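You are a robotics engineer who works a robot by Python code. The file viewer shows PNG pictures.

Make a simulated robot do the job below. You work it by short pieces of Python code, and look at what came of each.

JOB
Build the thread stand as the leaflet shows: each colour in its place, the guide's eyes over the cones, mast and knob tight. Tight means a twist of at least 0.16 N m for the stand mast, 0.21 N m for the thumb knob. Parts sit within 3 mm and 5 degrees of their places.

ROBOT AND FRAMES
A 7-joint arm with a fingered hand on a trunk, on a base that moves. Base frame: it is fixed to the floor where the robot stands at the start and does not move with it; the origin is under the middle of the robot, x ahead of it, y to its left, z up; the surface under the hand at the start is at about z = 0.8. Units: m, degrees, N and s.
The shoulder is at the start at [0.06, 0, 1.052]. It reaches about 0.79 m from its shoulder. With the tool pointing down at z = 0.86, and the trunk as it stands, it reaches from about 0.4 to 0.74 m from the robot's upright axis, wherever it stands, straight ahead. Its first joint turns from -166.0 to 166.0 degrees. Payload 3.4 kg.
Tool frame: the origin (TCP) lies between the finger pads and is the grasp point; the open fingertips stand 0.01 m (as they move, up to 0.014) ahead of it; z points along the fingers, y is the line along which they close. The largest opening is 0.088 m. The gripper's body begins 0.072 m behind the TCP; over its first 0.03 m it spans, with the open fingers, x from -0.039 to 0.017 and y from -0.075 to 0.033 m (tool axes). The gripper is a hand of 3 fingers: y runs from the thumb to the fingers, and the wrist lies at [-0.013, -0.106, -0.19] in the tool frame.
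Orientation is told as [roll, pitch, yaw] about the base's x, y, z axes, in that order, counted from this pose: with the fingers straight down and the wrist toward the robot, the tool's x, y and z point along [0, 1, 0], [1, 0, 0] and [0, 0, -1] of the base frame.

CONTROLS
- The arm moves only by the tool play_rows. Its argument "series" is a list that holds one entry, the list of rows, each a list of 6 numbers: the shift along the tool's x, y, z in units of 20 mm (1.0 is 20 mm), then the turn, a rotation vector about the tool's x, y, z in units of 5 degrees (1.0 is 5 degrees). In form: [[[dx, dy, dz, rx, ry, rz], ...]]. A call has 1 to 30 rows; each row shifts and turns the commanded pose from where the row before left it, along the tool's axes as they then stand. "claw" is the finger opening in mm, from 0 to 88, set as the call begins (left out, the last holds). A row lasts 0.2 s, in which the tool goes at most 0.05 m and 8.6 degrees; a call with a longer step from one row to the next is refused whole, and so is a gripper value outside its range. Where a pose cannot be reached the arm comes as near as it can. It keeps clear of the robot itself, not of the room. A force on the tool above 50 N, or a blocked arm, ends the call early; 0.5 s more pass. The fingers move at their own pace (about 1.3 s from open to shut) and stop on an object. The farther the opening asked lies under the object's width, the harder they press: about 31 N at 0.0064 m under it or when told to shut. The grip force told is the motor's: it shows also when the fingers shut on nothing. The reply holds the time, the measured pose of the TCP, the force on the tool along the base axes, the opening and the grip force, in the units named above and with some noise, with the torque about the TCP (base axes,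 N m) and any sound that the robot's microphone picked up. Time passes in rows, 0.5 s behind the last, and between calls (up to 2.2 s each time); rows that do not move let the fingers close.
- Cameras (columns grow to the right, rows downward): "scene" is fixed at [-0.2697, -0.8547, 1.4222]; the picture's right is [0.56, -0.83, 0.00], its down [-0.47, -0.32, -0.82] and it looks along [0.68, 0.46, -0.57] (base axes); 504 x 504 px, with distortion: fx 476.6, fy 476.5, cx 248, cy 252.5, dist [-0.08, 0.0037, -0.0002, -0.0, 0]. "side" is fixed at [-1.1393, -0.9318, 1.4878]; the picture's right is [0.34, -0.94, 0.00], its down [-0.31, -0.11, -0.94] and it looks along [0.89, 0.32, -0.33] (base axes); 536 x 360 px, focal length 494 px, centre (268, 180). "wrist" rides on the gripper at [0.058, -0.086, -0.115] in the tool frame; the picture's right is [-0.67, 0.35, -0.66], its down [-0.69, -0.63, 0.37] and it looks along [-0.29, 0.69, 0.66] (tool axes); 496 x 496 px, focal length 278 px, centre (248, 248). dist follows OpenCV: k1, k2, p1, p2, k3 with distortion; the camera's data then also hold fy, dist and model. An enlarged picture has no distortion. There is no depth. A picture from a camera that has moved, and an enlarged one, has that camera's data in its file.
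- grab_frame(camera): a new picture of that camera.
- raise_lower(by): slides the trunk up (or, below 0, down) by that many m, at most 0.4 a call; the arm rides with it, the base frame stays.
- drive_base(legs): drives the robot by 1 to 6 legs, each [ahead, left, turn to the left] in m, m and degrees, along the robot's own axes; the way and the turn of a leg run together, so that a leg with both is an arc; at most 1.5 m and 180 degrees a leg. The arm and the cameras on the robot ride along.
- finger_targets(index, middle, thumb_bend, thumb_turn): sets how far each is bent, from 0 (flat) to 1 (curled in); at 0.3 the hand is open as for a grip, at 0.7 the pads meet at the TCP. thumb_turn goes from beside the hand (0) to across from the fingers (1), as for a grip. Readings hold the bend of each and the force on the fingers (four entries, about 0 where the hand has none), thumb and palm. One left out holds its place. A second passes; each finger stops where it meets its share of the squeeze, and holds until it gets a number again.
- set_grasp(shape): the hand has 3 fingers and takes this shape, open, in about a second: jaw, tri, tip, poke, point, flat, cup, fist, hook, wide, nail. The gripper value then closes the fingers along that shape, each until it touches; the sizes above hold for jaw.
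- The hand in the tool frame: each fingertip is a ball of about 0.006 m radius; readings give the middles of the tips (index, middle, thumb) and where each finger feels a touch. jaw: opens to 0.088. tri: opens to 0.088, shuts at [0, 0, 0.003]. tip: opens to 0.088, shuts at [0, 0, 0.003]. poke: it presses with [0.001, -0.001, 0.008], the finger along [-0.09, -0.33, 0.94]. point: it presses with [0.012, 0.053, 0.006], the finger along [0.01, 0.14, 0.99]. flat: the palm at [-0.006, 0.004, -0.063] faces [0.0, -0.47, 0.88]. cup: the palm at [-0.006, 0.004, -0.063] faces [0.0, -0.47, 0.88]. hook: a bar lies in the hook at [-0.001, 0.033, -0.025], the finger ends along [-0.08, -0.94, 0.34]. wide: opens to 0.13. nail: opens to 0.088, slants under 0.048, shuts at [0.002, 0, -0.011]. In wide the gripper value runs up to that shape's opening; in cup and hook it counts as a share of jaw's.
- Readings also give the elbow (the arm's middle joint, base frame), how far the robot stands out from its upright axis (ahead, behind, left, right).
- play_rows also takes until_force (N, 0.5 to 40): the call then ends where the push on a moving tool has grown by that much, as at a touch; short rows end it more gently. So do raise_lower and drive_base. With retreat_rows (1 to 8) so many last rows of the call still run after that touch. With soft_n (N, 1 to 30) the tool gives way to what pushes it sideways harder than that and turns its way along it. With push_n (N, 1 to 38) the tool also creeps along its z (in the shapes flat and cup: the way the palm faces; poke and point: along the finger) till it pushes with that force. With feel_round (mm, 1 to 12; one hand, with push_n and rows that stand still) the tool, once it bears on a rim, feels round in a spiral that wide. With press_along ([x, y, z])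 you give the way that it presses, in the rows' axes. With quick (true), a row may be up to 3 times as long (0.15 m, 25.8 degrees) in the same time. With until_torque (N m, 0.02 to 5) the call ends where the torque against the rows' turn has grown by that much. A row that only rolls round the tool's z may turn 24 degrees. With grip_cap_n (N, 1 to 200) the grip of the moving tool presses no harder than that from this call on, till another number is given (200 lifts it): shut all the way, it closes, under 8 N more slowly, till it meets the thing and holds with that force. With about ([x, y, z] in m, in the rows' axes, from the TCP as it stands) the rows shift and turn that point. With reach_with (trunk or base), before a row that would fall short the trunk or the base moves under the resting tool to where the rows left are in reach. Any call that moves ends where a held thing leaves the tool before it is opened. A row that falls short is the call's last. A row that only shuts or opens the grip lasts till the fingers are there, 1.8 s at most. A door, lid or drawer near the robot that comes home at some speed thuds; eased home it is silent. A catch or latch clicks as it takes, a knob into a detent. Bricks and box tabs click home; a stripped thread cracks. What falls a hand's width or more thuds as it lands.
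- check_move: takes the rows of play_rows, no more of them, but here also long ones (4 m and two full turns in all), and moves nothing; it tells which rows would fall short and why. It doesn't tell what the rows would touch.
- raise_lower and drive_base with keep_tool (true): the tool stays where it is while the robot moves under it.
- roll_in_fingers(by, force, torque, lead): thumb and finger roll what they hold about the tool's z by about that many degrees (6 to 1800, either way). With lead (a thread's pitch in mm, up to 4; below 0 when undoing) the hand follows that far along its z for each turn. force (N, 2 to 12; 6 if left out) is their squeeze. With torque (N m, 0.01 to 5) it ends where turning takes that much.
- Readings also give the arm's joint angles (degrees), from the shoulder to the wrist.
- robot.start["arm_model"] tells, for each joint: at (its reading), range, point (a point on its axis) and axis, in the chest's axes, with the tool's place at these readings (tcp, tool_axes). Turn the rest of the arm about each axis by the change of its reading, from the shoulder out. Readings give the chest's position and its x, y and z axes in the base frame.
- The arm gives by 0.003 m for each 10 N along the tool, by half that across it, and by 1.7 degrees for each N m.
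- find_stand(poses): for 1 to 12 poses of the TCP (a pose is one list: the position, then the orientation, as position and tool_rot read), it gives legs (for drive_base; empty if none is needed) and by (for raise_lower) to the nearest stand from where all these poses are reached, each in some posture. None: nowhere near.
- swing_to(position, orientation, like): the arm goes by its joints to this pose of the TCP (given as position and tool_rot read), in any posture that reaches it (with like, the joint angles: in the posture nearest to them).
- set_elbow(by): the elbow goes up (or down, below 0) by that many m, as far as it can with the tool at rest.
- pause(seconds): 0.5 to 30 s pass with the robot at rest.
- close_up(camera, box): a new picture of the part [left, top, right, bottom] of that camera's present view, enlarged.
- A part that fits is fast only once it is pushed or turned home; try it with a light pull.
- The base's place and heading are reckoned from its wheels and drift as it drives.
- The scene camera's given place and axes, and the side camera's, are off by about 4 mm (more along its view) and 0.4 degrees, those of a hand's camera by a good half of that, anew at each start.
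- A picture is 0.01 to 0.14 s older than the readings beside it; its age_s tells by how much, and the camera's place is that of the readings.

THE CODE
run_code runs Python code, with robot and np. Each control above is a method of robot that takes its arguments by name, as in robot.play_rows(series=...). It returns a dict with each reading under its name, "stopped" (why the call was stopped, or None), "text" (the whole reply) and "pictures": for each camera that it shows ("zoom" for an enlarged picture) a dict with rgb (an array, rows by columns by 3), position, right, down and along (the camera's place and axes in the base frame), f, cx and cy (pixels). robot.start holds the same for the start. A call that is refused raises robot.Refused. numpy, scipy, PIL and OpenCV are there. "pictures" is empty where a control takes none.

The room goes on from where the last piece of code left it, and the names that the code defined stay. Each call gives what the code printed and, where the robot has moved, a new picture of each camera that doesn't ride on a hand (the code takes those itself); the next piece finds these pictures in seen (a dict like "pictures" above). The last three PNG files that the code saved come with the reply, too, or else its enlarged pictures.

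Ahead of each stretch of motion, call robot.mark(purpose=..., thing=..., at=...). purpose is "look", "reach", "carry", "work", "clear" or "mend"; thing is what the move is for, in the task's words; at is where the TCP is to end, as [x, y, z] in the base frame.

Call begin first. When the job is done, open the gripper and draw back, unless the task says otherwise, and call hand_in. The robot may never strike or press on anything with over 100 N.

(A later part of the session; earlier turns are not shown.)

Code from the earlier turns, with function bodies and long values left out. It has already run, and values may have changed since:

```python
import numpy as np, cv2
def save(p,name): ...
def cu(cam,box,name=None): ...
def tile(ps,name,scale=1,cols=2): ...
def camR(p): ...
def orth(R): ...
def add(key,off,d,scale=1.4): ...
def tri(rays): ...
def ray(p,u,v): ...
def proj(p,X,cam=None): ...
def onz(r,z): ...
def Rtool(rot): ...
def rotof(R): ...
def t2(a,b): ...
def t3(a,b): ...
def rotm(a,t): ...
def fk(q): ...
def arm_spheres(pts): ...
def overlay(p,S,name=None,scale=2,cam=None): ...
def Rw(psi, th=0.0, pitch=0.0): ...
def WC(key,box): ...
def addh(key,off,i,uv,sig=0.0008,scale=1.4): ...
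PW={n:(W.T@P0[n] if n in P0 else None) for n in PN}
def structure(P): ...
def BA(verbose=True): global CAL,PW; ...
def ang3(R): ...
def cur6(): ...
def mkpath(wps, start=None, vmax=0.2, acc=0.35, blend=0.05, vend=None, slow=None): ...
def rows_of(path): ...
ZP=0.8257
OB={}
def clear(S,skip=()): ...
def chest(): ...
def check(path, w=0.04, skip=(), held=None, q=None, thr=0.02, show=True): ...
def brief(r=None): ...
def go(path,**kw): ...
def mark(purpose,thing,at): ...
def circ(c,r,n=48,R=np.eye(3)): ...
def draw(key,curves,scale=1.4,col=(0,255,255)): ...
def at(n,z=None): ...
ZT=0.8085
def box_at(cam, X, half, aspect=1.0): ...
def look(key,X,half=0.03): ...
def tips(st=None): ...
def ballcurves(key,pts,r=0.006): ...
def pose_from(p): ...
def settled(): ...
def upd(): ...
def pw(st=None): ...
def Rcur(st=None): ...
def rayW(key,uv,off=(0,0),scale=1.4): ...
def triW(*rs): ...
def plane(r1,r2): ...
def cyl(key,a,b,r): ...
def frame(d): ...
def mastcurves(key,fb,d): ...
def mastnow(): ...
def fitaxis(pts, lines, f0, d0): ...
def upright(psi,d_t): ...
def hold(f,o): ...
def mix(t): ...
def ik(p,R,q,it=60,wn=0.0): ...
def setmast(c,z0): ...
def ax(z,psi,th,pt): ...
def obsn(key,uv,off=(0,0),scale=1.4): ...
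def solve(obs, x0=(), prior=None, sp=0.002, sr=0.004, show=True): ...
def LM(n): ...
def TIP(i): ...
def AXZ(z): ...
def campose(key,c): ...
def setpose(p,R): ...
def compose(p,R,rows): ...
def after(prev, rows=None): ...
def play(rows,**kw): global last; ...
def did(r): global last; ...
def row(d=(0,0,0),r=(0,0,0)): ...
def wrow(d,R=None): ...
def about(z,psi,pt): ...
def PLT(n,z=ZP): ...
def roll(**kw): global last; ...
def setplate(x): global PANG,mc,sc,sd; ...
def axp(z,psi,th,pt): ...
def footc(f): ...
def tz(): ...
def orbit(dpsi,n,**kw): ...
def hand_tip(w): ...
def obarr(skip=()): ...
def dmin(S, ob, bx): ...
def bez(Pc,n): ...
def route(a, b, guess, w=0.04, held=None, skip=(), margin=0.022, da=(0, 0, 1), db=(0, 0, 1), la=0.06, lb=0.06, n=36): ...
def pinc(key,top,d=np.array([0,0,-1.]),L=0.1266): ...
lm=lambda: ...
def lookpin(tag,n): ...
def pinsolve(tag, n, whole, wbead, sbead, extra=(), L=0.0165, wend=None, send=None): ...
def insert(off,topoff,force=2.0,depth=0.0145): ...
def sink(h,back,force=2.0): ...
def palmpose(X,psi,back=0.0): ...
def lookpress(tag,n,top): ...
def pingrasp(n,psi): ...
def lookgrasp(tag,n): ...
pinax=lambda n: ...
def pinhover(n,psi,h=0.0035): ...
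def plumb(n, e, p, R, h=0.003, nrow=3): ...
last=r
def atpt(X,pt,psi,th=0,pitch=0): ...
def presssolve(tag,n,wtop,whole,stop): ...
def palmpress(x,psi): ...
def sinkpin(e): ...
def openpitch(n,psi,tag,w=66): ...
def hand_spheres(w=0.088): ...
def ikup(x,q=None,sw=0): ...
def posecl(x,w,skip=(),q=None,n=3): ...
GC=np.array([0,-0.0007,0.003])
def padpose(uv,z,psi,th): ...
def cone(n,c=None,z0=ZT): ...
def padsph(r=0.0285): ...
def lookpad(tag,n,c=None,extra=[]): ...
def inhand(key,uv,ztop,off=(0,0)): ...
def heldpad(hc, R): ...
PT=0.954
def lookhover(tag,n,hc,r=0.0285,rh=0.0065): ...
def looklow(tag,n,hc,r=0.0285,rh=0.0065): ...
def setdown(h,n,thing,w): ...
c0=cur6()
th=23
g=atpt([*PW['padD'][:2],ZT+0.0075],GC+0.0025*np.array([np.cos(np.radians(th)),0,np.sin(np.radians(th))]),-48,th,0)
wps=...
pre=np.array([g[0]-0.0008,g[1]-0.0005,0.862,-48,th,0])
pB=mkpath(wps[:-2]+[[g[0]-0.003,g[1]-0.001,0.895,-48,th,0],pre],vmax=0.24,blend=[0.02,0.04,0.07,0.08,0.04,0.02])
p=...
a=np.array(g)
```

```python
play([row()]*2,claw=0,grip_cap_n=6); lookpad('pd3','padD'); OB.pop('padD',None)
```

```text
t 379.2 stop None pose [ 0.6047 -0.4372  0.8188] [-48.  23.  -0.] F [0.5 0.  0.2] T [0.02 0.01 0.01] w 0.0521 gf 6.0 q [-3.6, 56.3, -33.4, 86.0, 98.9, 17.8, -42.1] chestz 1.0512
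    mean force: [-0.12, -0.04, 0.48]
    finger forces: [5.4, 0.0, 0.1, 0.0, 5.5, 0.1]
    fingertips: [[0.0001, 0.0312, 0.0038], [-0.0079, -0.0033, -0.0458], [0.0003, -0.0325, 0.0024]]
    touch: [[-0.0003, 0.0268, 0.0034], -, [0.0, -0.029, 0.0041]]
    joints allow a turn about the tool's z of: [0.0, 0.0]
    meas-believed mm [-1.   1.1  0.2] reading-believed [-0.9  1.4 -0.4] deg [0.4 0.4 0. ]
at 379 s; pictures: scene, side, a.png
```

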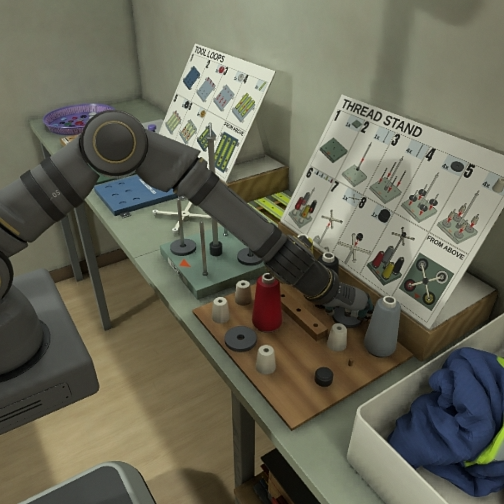

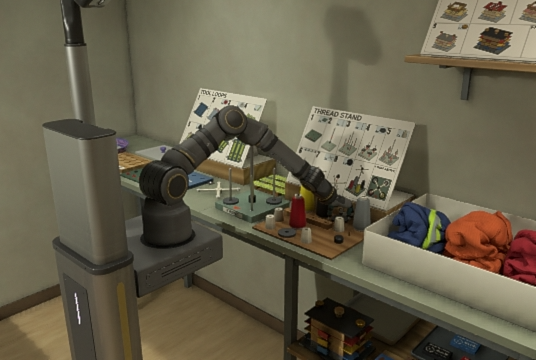

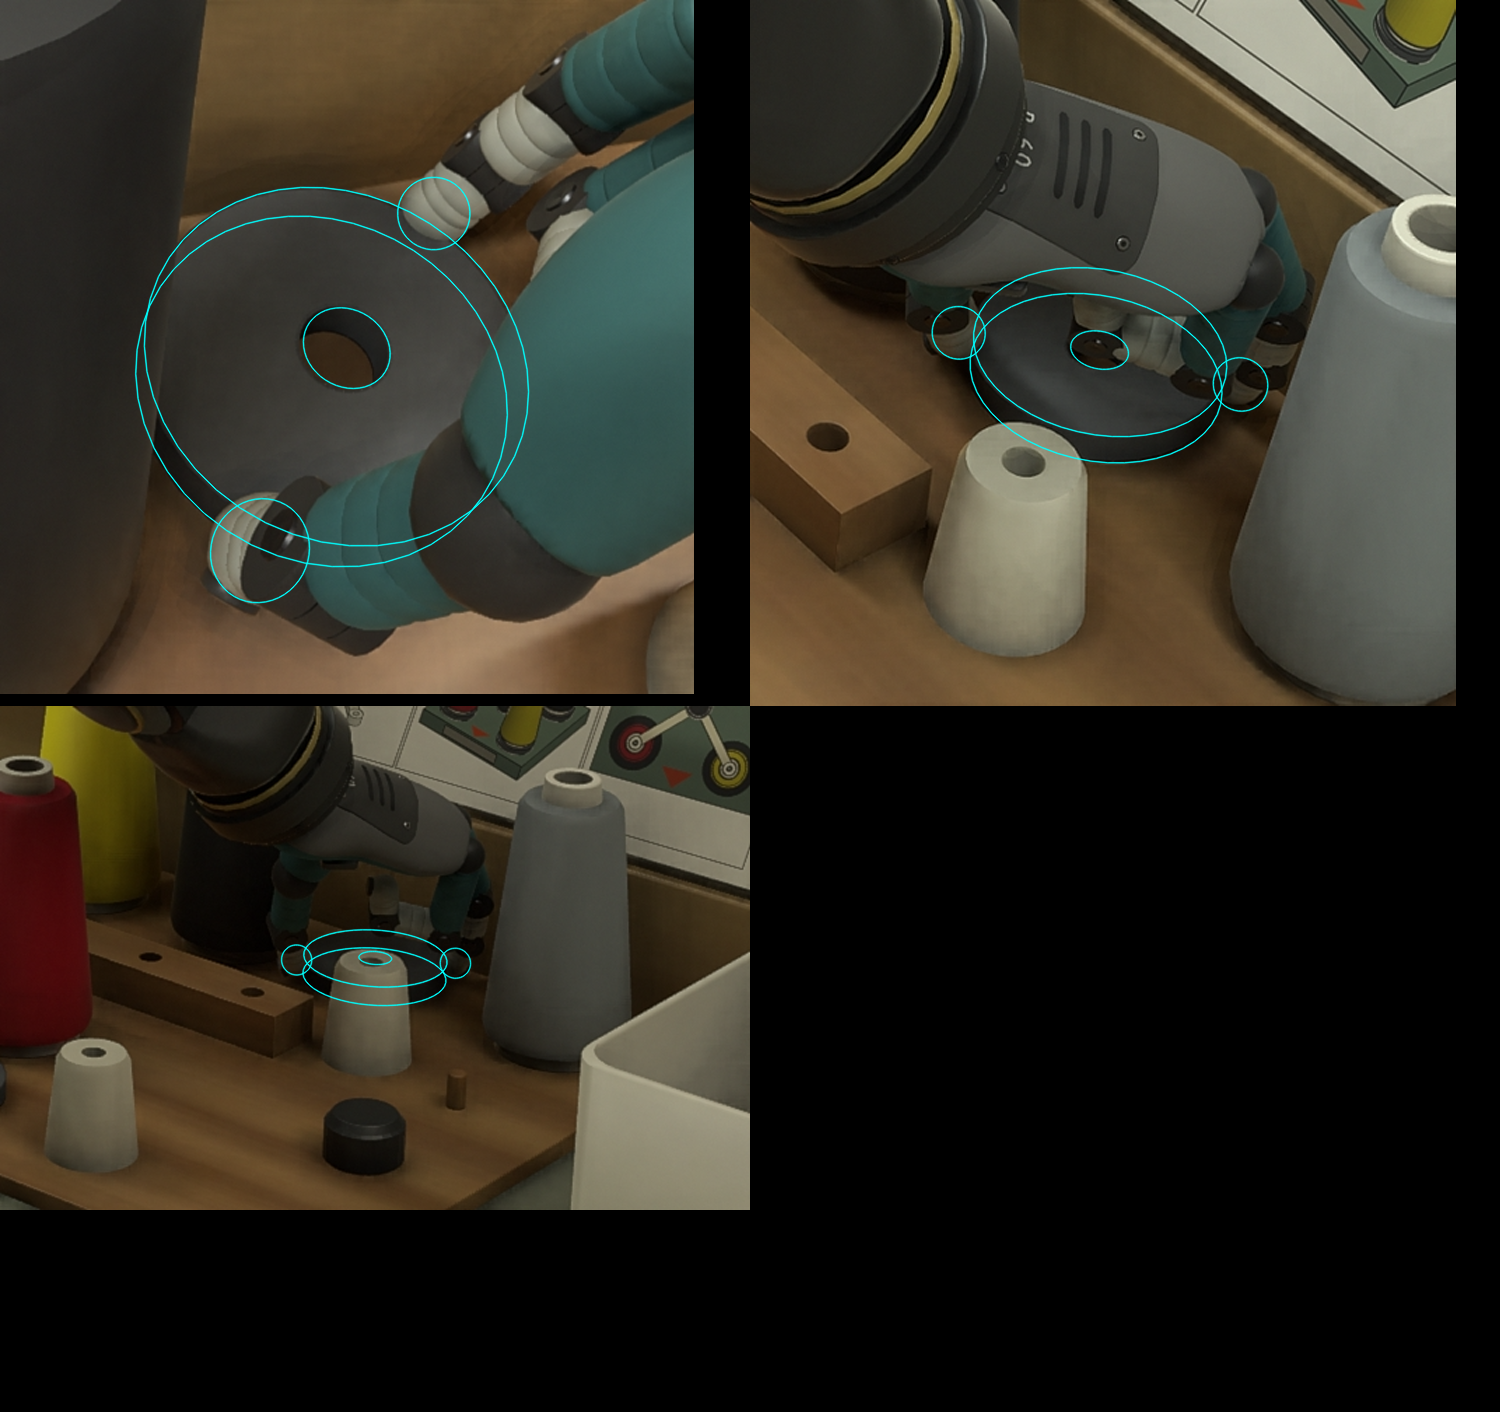

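```python
hc=inhand('w_pd3',(344,349),0.8166); print(hc*1000)
psi=10; hv=atpt([*PW['FR'][:2],PT+0.008+0.007],hc,psi,th); dn=atpt([*PW['FR'][:2],ZP+0.008],hc,psi,th); c0=cur6()
wps=[[c0[0]-0.004,c0[1]-0.002,0.87,-48,th,0],[c0[0]-0.018,c0[1]-0.001,0.965,-48,th,0],[0.50,-0.33,0.99,-18,th,0],[hv[0]+0.001,hv[1]-0.003,0.995,psi,th,0],hv]
pB=mkpath(wps,vmax=0.22,acc=0.3,blend=[0.02,0.04,0.08,0.02],slow=(0.01,0.04)); print(np.round(pB,3))
q1=check(pB,w=0.055,held=heldpad(hc,Rcur()),skip=('tray','table'),thr=0.03)
p2=np.array([hv+(dn-hv)*s for s in np.linspace(0,1,4)]); check(p2,w=0.068,q=q1,thr=0.04,skip=('plate',))
r=robot.check_move(series=[rows_of(pB)+rows_of(p2)]); print(r['text'])
```

```text
[ 2.8051 -1.2745  3.5389]
[[  0.605  -0.437   0.819 -48.     23.     -0.   ]
 [  0.604  -0.437   0.824 -48.     23.     -0.   ]
 [  0.603  -0.438   0.842 -48.     23.     -0.   ]
 [  0.6    -0.439   0.87  -48.     23.     -0.   ]
 [  0.595  -0.439   0.908 -48.     23.      0.   ]
 [  0.59   -0.438   0.94  -47.742  23.      0.   ]
 [  0.582  -0.431   0.96  -45.932  23.      0.   ]
 [  0.57   -0.417   0.97  -42.257  23.      0.   ]
 [  0.554  -0.397   0.974 -36.661  23.      0.   ]
 [  0.536  -0.375   0.98  -30.403  23.      0.   ]
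 [  0.518  -0.351   0.984 -24.174  23.      0.   ]
 [  0.502  -0.326   0.988 -18.034  23.      0.   ]
 [  0.488  -0.3     0.991 -12.007  23.      0.   ]
 [  0.474  -0.271   0.992  -6.11   23.      0.   ]
 [  0.462  -0.243   0.993  -0.266  23.      0.   ]
 [  0.451  -0.218   0.994   4.738  23.      0.   ]
 [  0.444  -0.201   0.994   8.174  23.      0.   ]
 [  0.44   -0.192   0.985   9.797  23.      0.   ]
 [  0.439  -0.19    0.976   9.998  23.      0.   ]
 [  0.439  -0.189   0.971  10.     23.      0.   ]]
rows 19 ikerr 0.0 qend [-27   5 -35 125  64  35 -58] margin 22.0 {'H:blk': (5, 0), 'block': (8, 0), 'blk': (9, 0), 'H:block': (9, 0), 'gry': (10, 0), 'leaf': (14, 2), 'H:pFR': (17, 18), 'H:leaf': (17, 2), 'red': (20, 0), 'adD': (25, 0), 'pFR': (26, 18)}
rows 3 ikerr 0.0 qend [ -19   30  -27  127  107   40 -101] margin 19.0 {'pFR': (13, 0), 'table': (25, 2), 'mfoot': (30, 2), 'padBR': (30, 2), 'mast': (38, 0)}
every row is in reach
fingertips at the last pose, as now bent (base frame): [[0.36, -0.35, 0.833], [0.321, -0.368, 0.876], [0.298, -0.336, 0.834]]
at 379 s; pictures: scene, side
```

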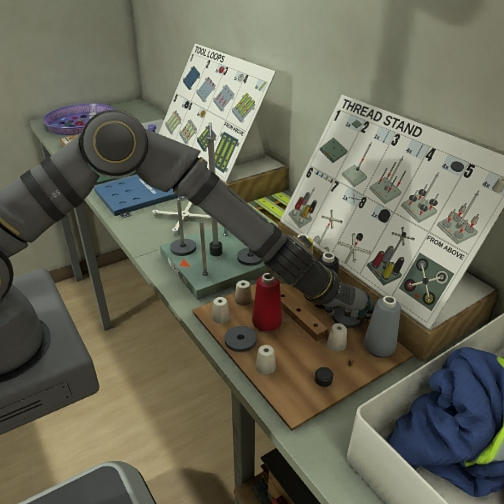

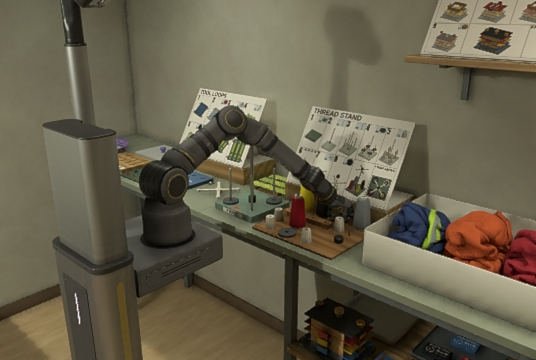

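```python
mark('carry','pad',dn); go(pB); lookhover('pd4','FR',hc)
```

```text
t 380.9 stop stopped in row 7: the held thing left the tool; the commanded pose is now the measured one pose [ 0.5911 -0.4399  0.93  ] [-47.8  23.   -0.1] F [ 0.2 -0.   0. ] T [0.01 0.01 0.  ] w 0.0241 gf 0.1 q [-12.8, 43.5, -47.1, 90.5, 73.8, 26.4, -18.1] chestz 1.0496
    finger forces: [0.0, 0.1, 0.0, 0.0, 0.1, 0.0]
    fingertips: [[0.0, 0.0173, 0.0034], [-0.007, -0.0025, -0.0401], [-0.0004, -0.0195, 0.0025]]
    joints allow a turn about the tool's z of: [80.0, -110.0]
    stopped in row 7: the held thing left the tool; the commanded pose is now the measured one
    meas-believed mm [-1.   1.1  0.2] reading-believed [-0.3  1.1  0.3] deg [0.4 0.4 0. ]
at 381 s; pictures: scene, side, a.png
```

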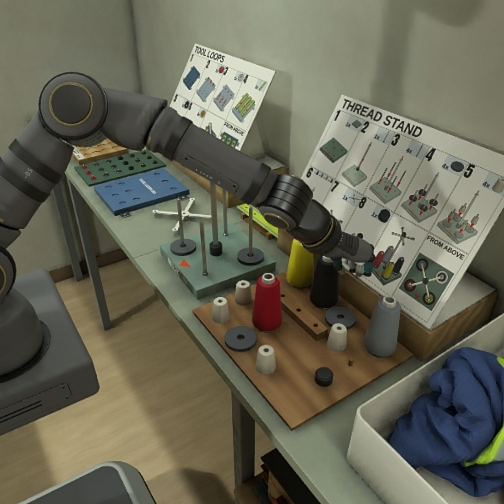

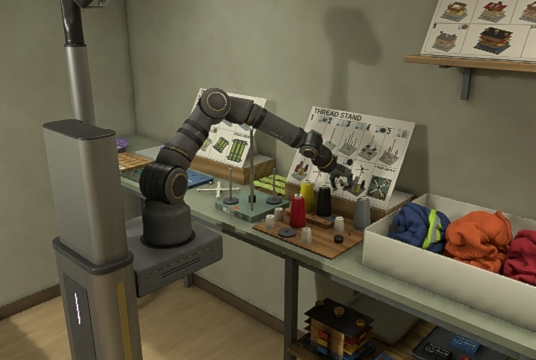

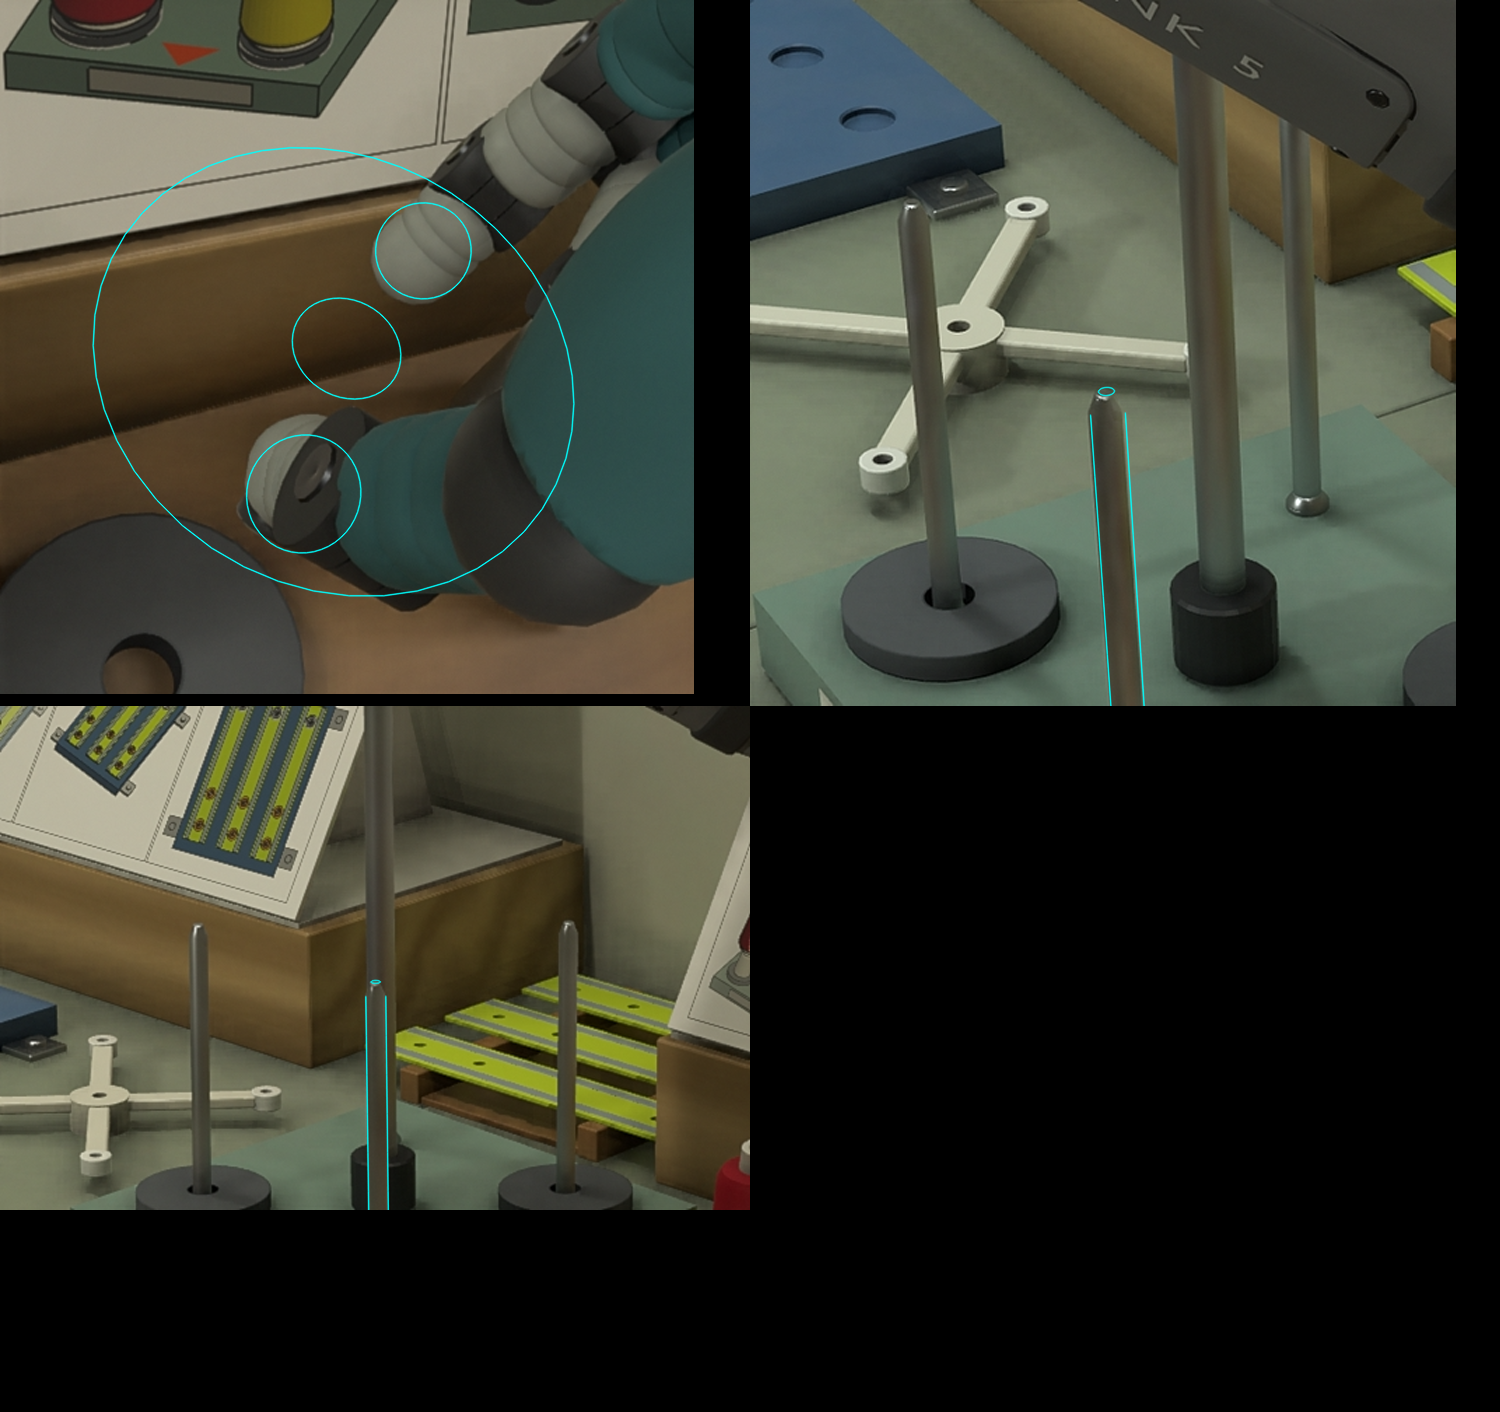

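```python
c=PW['padD']+[-0.014,0,0]
look('w_pe',c,0.06); look('s_pe',c+[0,0,0.02],0.06); look('d_pe',c+[0,0,0.03],0.06)
cv=[circ(PW['padD'],0.0065)]+cone('blk')+cone('gry')+[circ(PW['adD'],0.012)]
tile([draw(k,cv) for k in('w_pe','s_pe','d_pe')],'a.png'); print(last['heard'] if 'heard' in last else None)
```

```text
None
at 382 s; pictures: a.png
```

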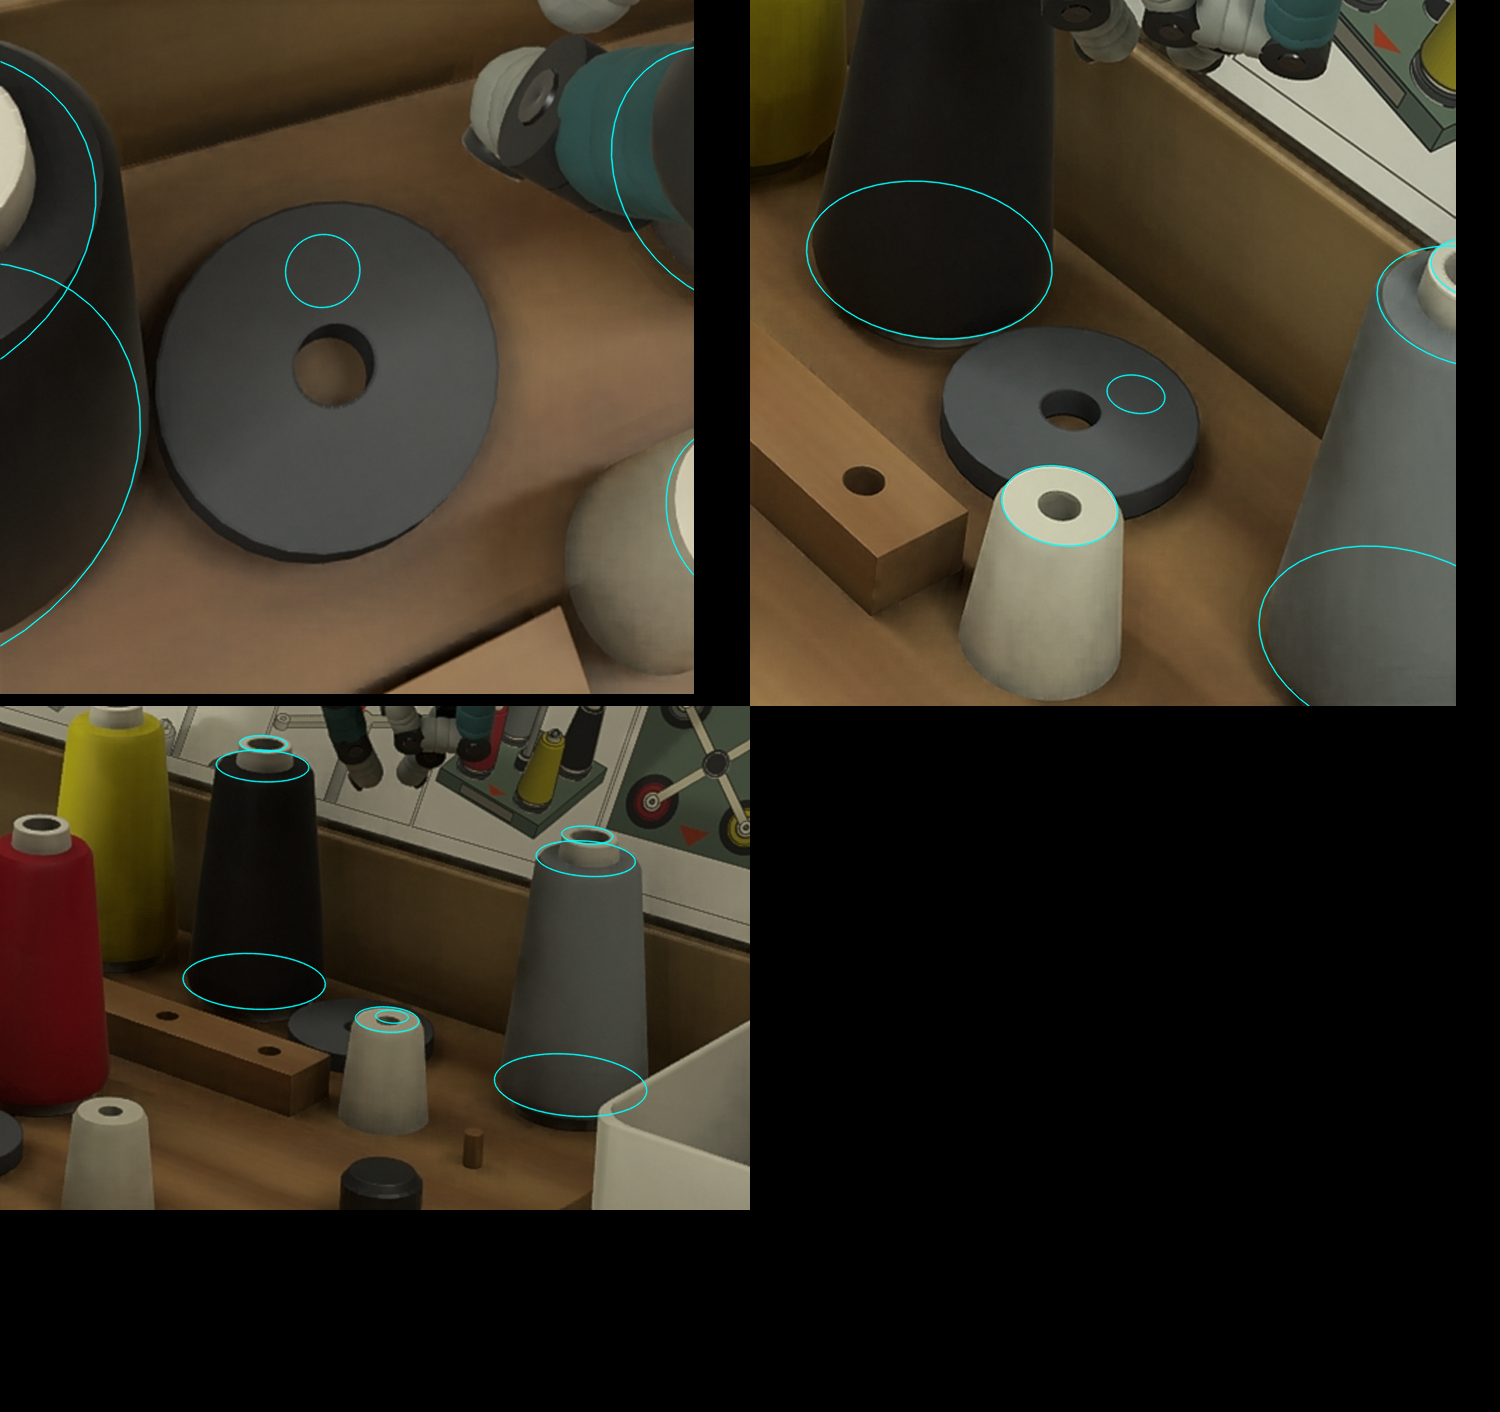

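```python
Xs=onz(rayW('s_pe',(1070,409),(750,0)),0.8166); Xw=onz(rayW('w_pe',(333,365)),0.8166); print(Xs,Xw)
PW['padD']=Xs.copy(); OB['padD']=(Xs[0],Xs[1],0.8085,0.8166,0.0285,0.0285)
for psi in (-45,-40,-35,-30,-25,-20,-15):
    x=atpt([*PW['padD'][:2],ZT+0.007],GC,psi,25,0); print(psi,posecl(x,0.066,('padD','tray','table'),n=5))
```

```text
[ 0.591  -0.4297  0.8166] [ 0.591  -0.4311  0.8166]
-45 [('blk', 12), ('adD', 14), ('red', 14), ('holder', 15), ('gry', 15)]
-40 [('holder', 13), ('block', 15), ('gry', 15), ('blk', 16), ('adD', 16)]
-35 [('holder', 12), ('block', 12), ('gry', 15), ('adD', 18), ('blk', 19)]
-30 [('block', 10), ('holder', 10), ('gry', 13), ('adD', 20), ('leaf', 22)]
-25 [('block', 8), ('holder', 9), ('gry', 11), ('leaf', 19), ('adD', 22)]
-20 [('block', 6), ('holder', 7), ('gry', 9), ('leaf', 17), ('adD', 21)]
-15 [('block', 4), ('holder', 6), ('gry', 8), ('leaf', 16), ('adD', 19)]
at 382 s; pictures: none, as the robot has not moved
```

```python
th=25; g=atpt([PW['padD'][0],PW['padD'][1]-0.0004,ZT+0.007],GC,-39,th,0); c0=cur6()
pB=mkpath([[g[0]-0.001,g[1],0.885,-39,th,0],g],vmax=0.09,acc=0.2,blend=0.02,slow=(0.012,0.03)); check(pB,w=0.068,skip=('tray','table'),thr=0.02); print(len(pB))
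mark('mend','pad',g); go(pB,claw=68); lookpad('pe2','padD')
```

```text
rows 11 ikerr 0.0 qend [  7  51 -21  90 103  20 -63] margin 55.0 {'padD': (4, 10), 'holder': (13, 9), 'block': (14, 10), 'gry': (15, 10), 'adD': (16, 10), 'blk': (17, 10), 'leaf': (18, 6)}
12
t 384.5 stop None pose [ 0.5908 -0.4315  0.8182] [-39.  25.  -0.] F [-0.1  0.1  0.4] T [0.02 0.01 0.01] w 0.0664 gf 0.0 q [2.0, 53.5, -28.8, 89.5, 106.9, 24.8, -61.0] chestz 1.0496
    finger forces: [0.0, 0.0, 0.0, 0.0, 0.0, 0.0]
    fingertips: [[0.0002, 0.0403, 0.0031], [-0.0068, -0.0033, -0.0398], [-0.0005, -0.0412, 0.0022]]
    joints allow a turn about the tool's z of: [0.0, -90.0]
    meas-believed mm [-1.2  0.7 -0.3] reading-believed [-1.   2.1  0.9] deg [ 0.1  0.7 -0.2]
at 385 s; pictures: scene, side, a.png
```

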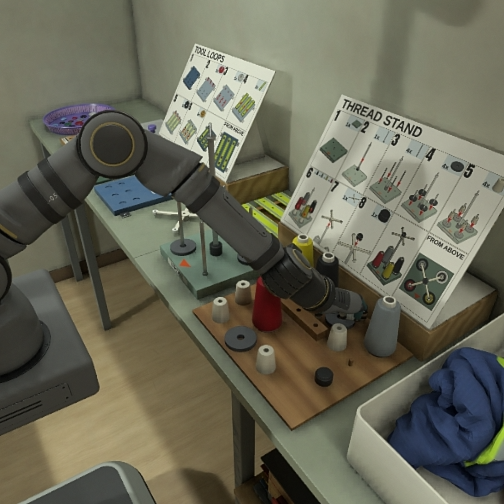

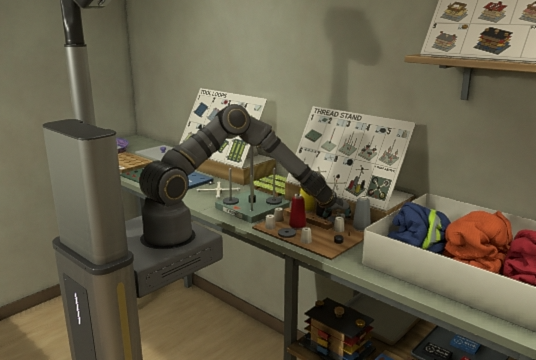

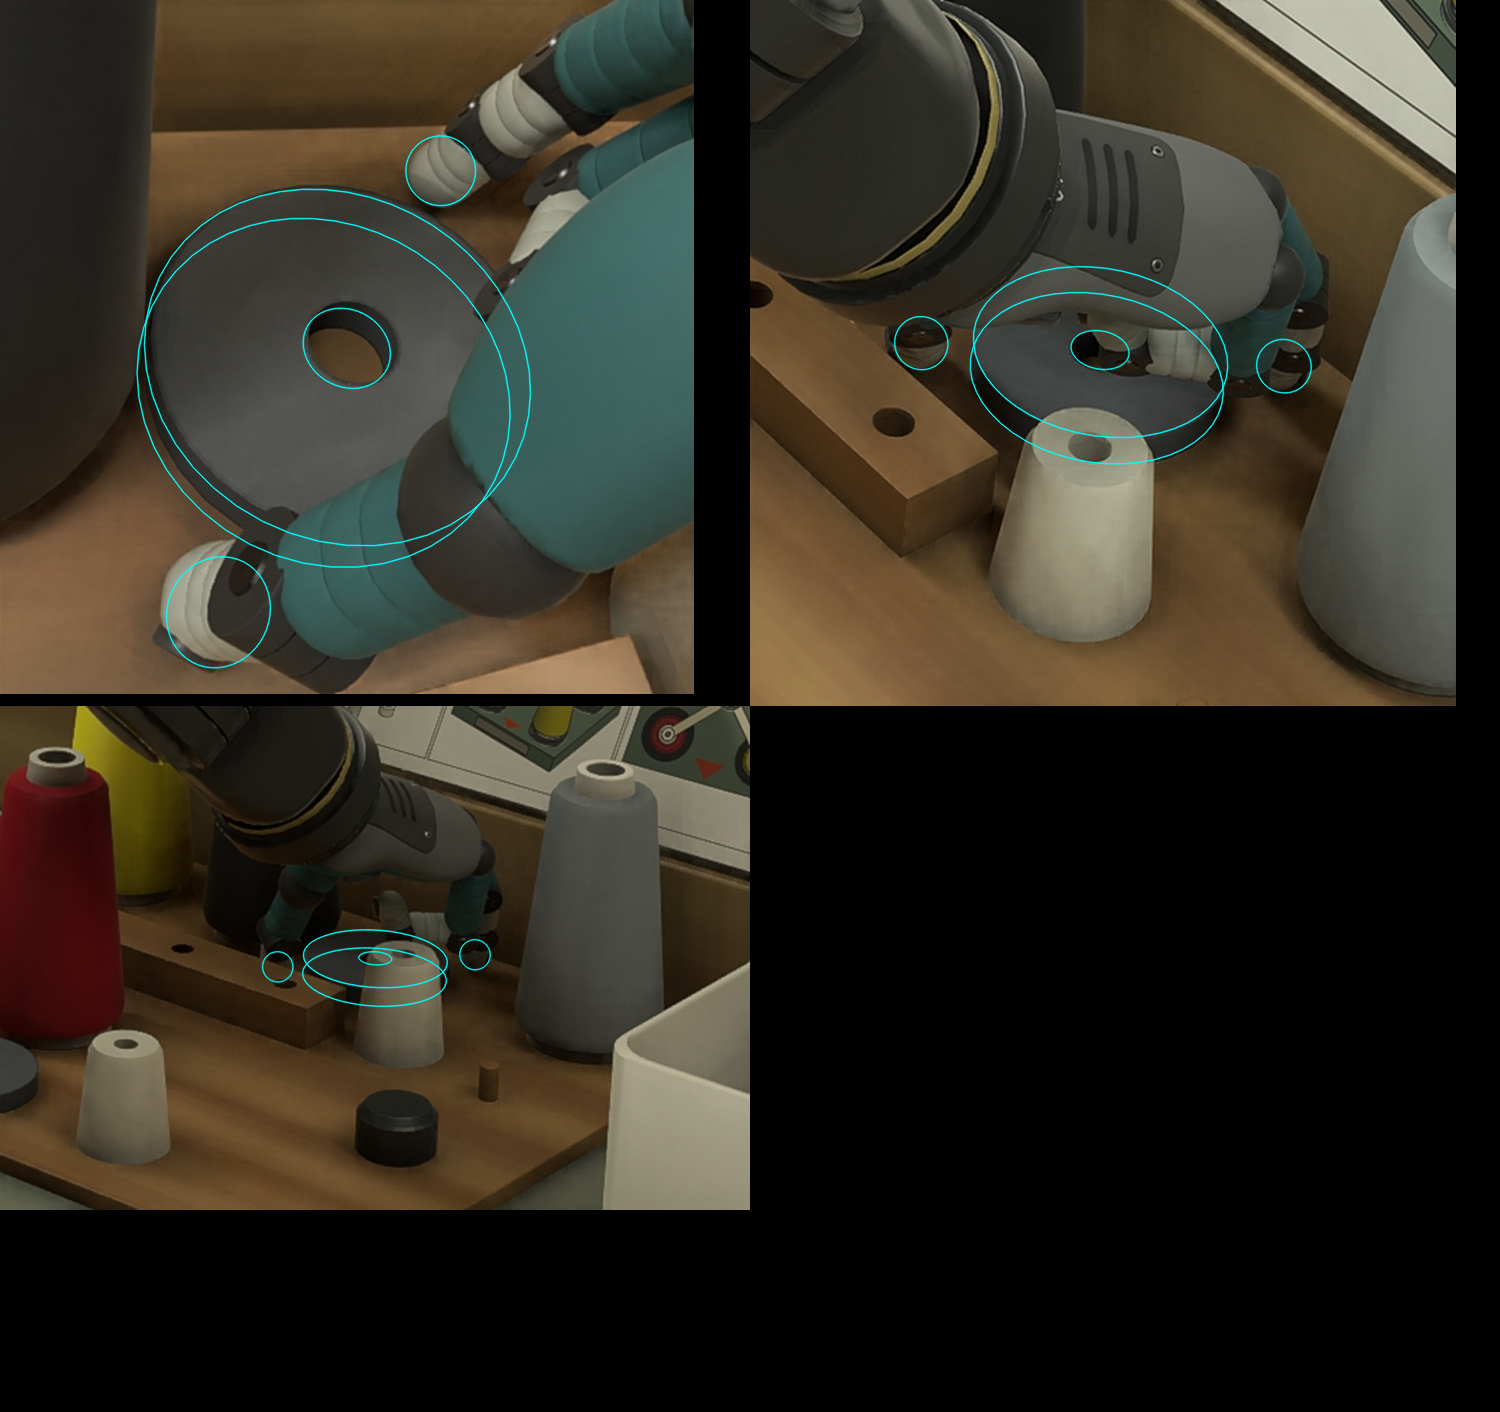

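```python
play([wrow([0,0,-0.001]),row()],claw=0,grip_cap_n=6); lookpad('pe3','padD'); OB.pop('padD',None)
```

```text
t 385.9 stop None pose [ 0.5908 -0.4315  0.8172] [-39.  25.  -0.] F [-0.8 -0.6  3.4] T [ 0.02 -0.   -0.01] w 0.0524 gf 6.0 q [2.0, 53.6, -28.8, 89.5, 107.1, 24.8, -61.1] chestz 1.0487
    finger forces: [6.9, 0.1, 0.0, 0.2, 7.0, 0.0]
    fingertips: [[0.0009, 0.0308, 0.0029], [-0.0072, -0.0037, -0.0448], [0.001, -0.036, 0.0022]]
    touch: [[-0.0011, 0.0272, 0.0038], -, [-0.0001, -0.0327, 0.0031]]
    joints allow a turn about the tool's z of: [10.0, -90.0]
    meas-believed mm [-1.2  0.5  0.7] reading-believed [-0.9  2.1  1.9] deg [ 0.1  0.7 -0.2]
at 386 s; pictures: scene, side, a.png
```

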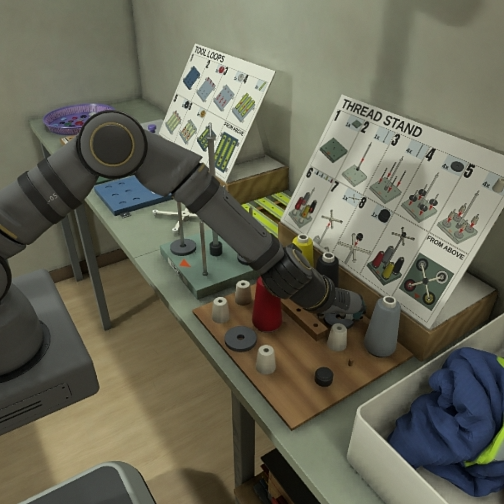

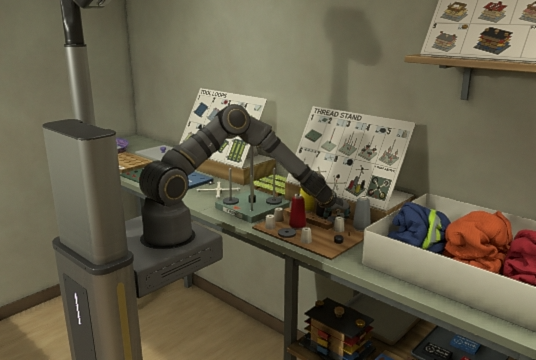

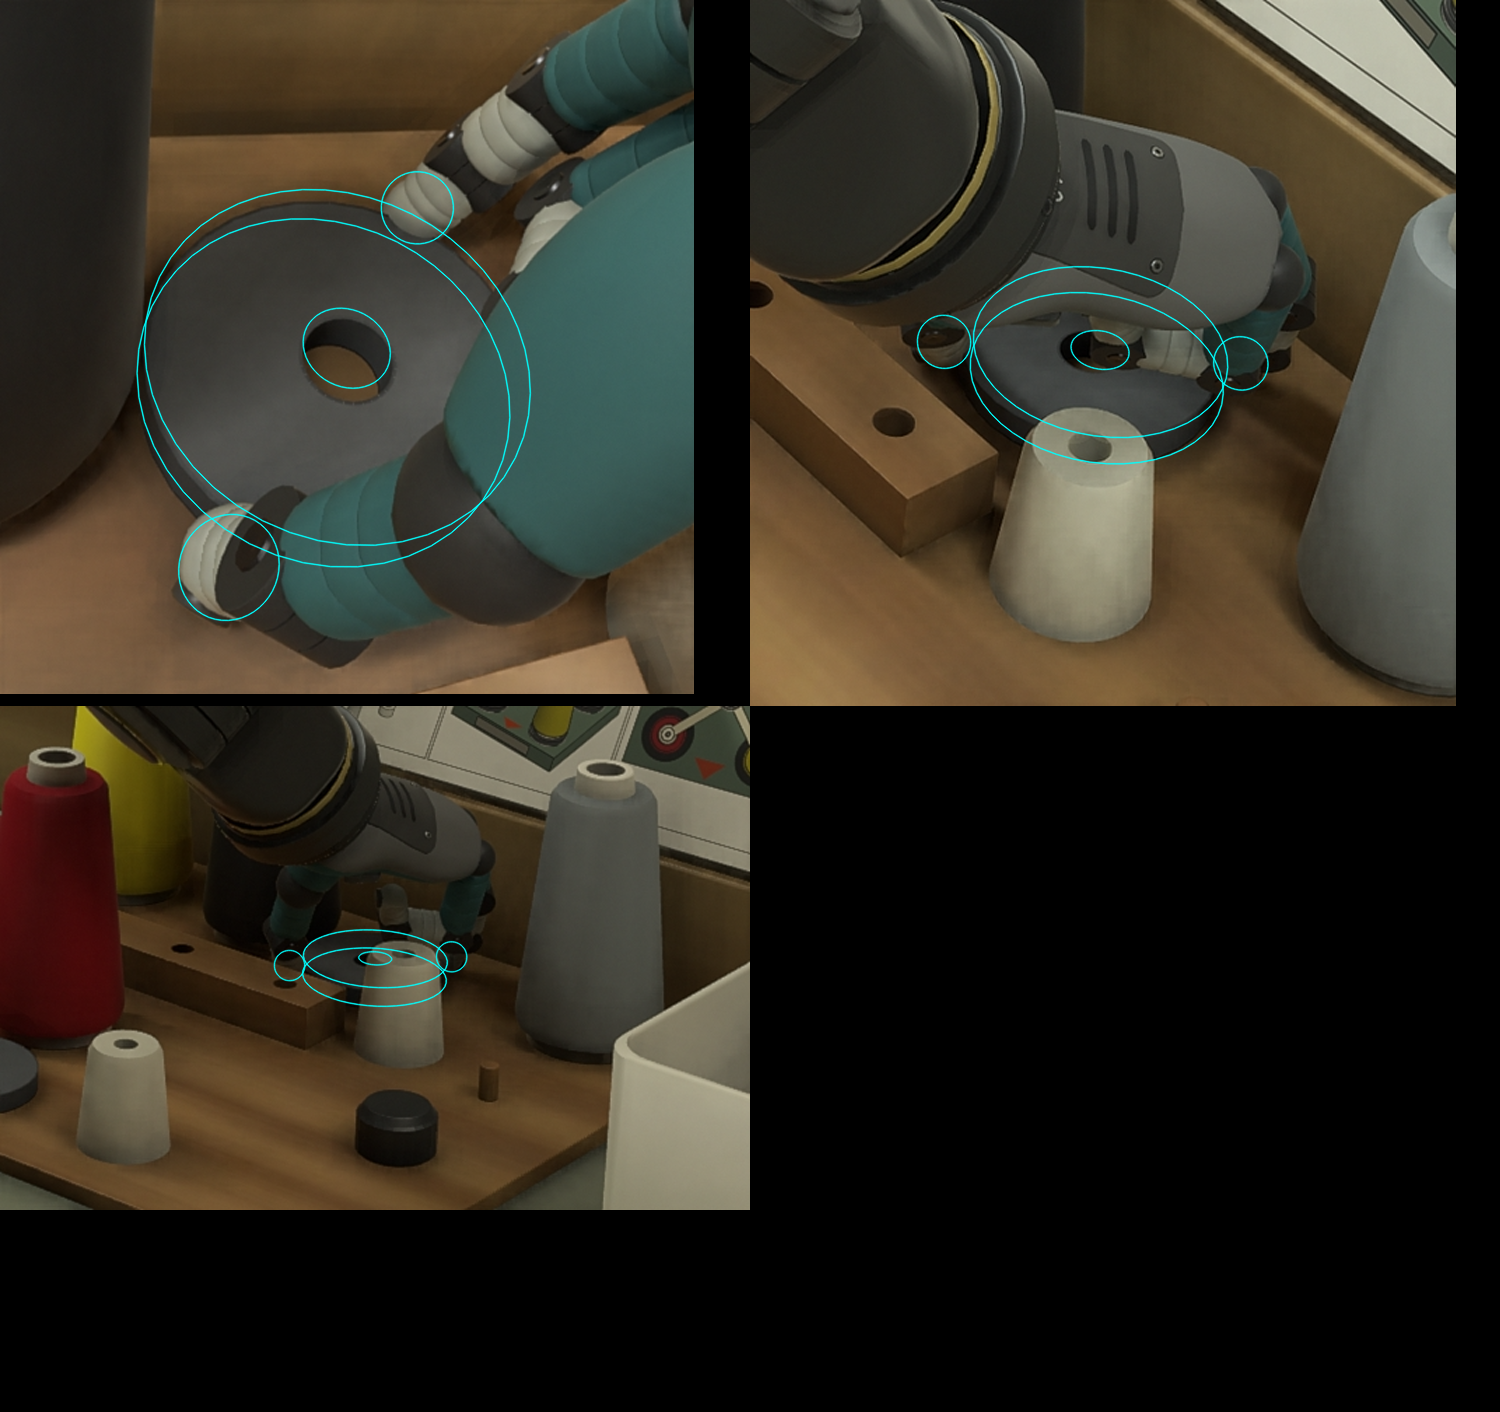

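```python
hc=inhand('w_pe3',(349,361),0.8166-0.0012); print(hc*1000)
psi=10; hv=atpt([*PW['FR'][:2],PT+0.008+0.007],hc,psi,th); dn=atpt([*PW['FR'][:2],ZP+0.008],hc,psi,th); c0=cur6()
wps=[[c0[0]-0.001,c0[1]-0.003,0.87,-39,th,0],[c0[0]-0.006,c0[1]-0.001,0.965,-39,th,0],[0.50,-0.33,0.99,-14,th,0],[hv[0]+0.001,hv[1]-0.003,0.995,psi,th,0],hv]
pB=mkpath(wps,vmax=0.19,acc=0.2,blend=[0.02,0.04,0.08,0.02],slow=(0.01,0.04))
q1=check(pB,w=0.055,held=heldpad(hc,Rcur()),skip=('tray','table'),thr=0.03)
mark('carry','pad',dn); go(pB); lookhover('pe4','FR',hc)
```

```text
[-0.3903 -2.0851  1.825 ]
rows 22 ikerr 0.0 qend [-18   4 -25 125  64  36 -58] margin 22.0 {'H:blk': (2, 0), 'gry': (15, 0), 'holder': (16, 0), 'blk': (16, 0), 'adD': (17, 0), 'H:pFR': (17, 21), 'block': (18, 0), 'H:holder': (19, 1), 'H:adD': (19, 0), 'leaf': (22, 2), 'red': (25, 0), 'pFR': (25, 21), 'H:block': (27, 0)}
t 390.8 stop None pose [ 0.4389 -0.1854  0.9708] [10. 25.  0.] F [ 0.2 -0.2  0. ] T [ 0.04 -0.04 -0.02] w 0.0513 gf 5.9 q [-20.8, 4.6, -29.0, 125.4, 66.0, 36.6, -59.9] chestz 1.0488
    finger forces: [5.9, 0.0, 0.1, 0.0, 5.9, 0.1]
    fingertips: [[0.0009, 0.0308, 0.0029], [-0.0071, -0.0023, -0.0488], [0.0011, -0.0356, 0.0021]]
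    touch: [[-0.0007, 0.026, 0.0032], -, [0.0, -0.0313, 0.0015]]
    joints allow a turn about the tool's z of: [10.0, -150.0]
    meas-believed mm [-3.   0.3  0.7] reading-believed [-2.5  0.9 -1. ] deg [ 0.4  0.3 -0.3]
at 391 s; pictures: scene, side, a.png
```

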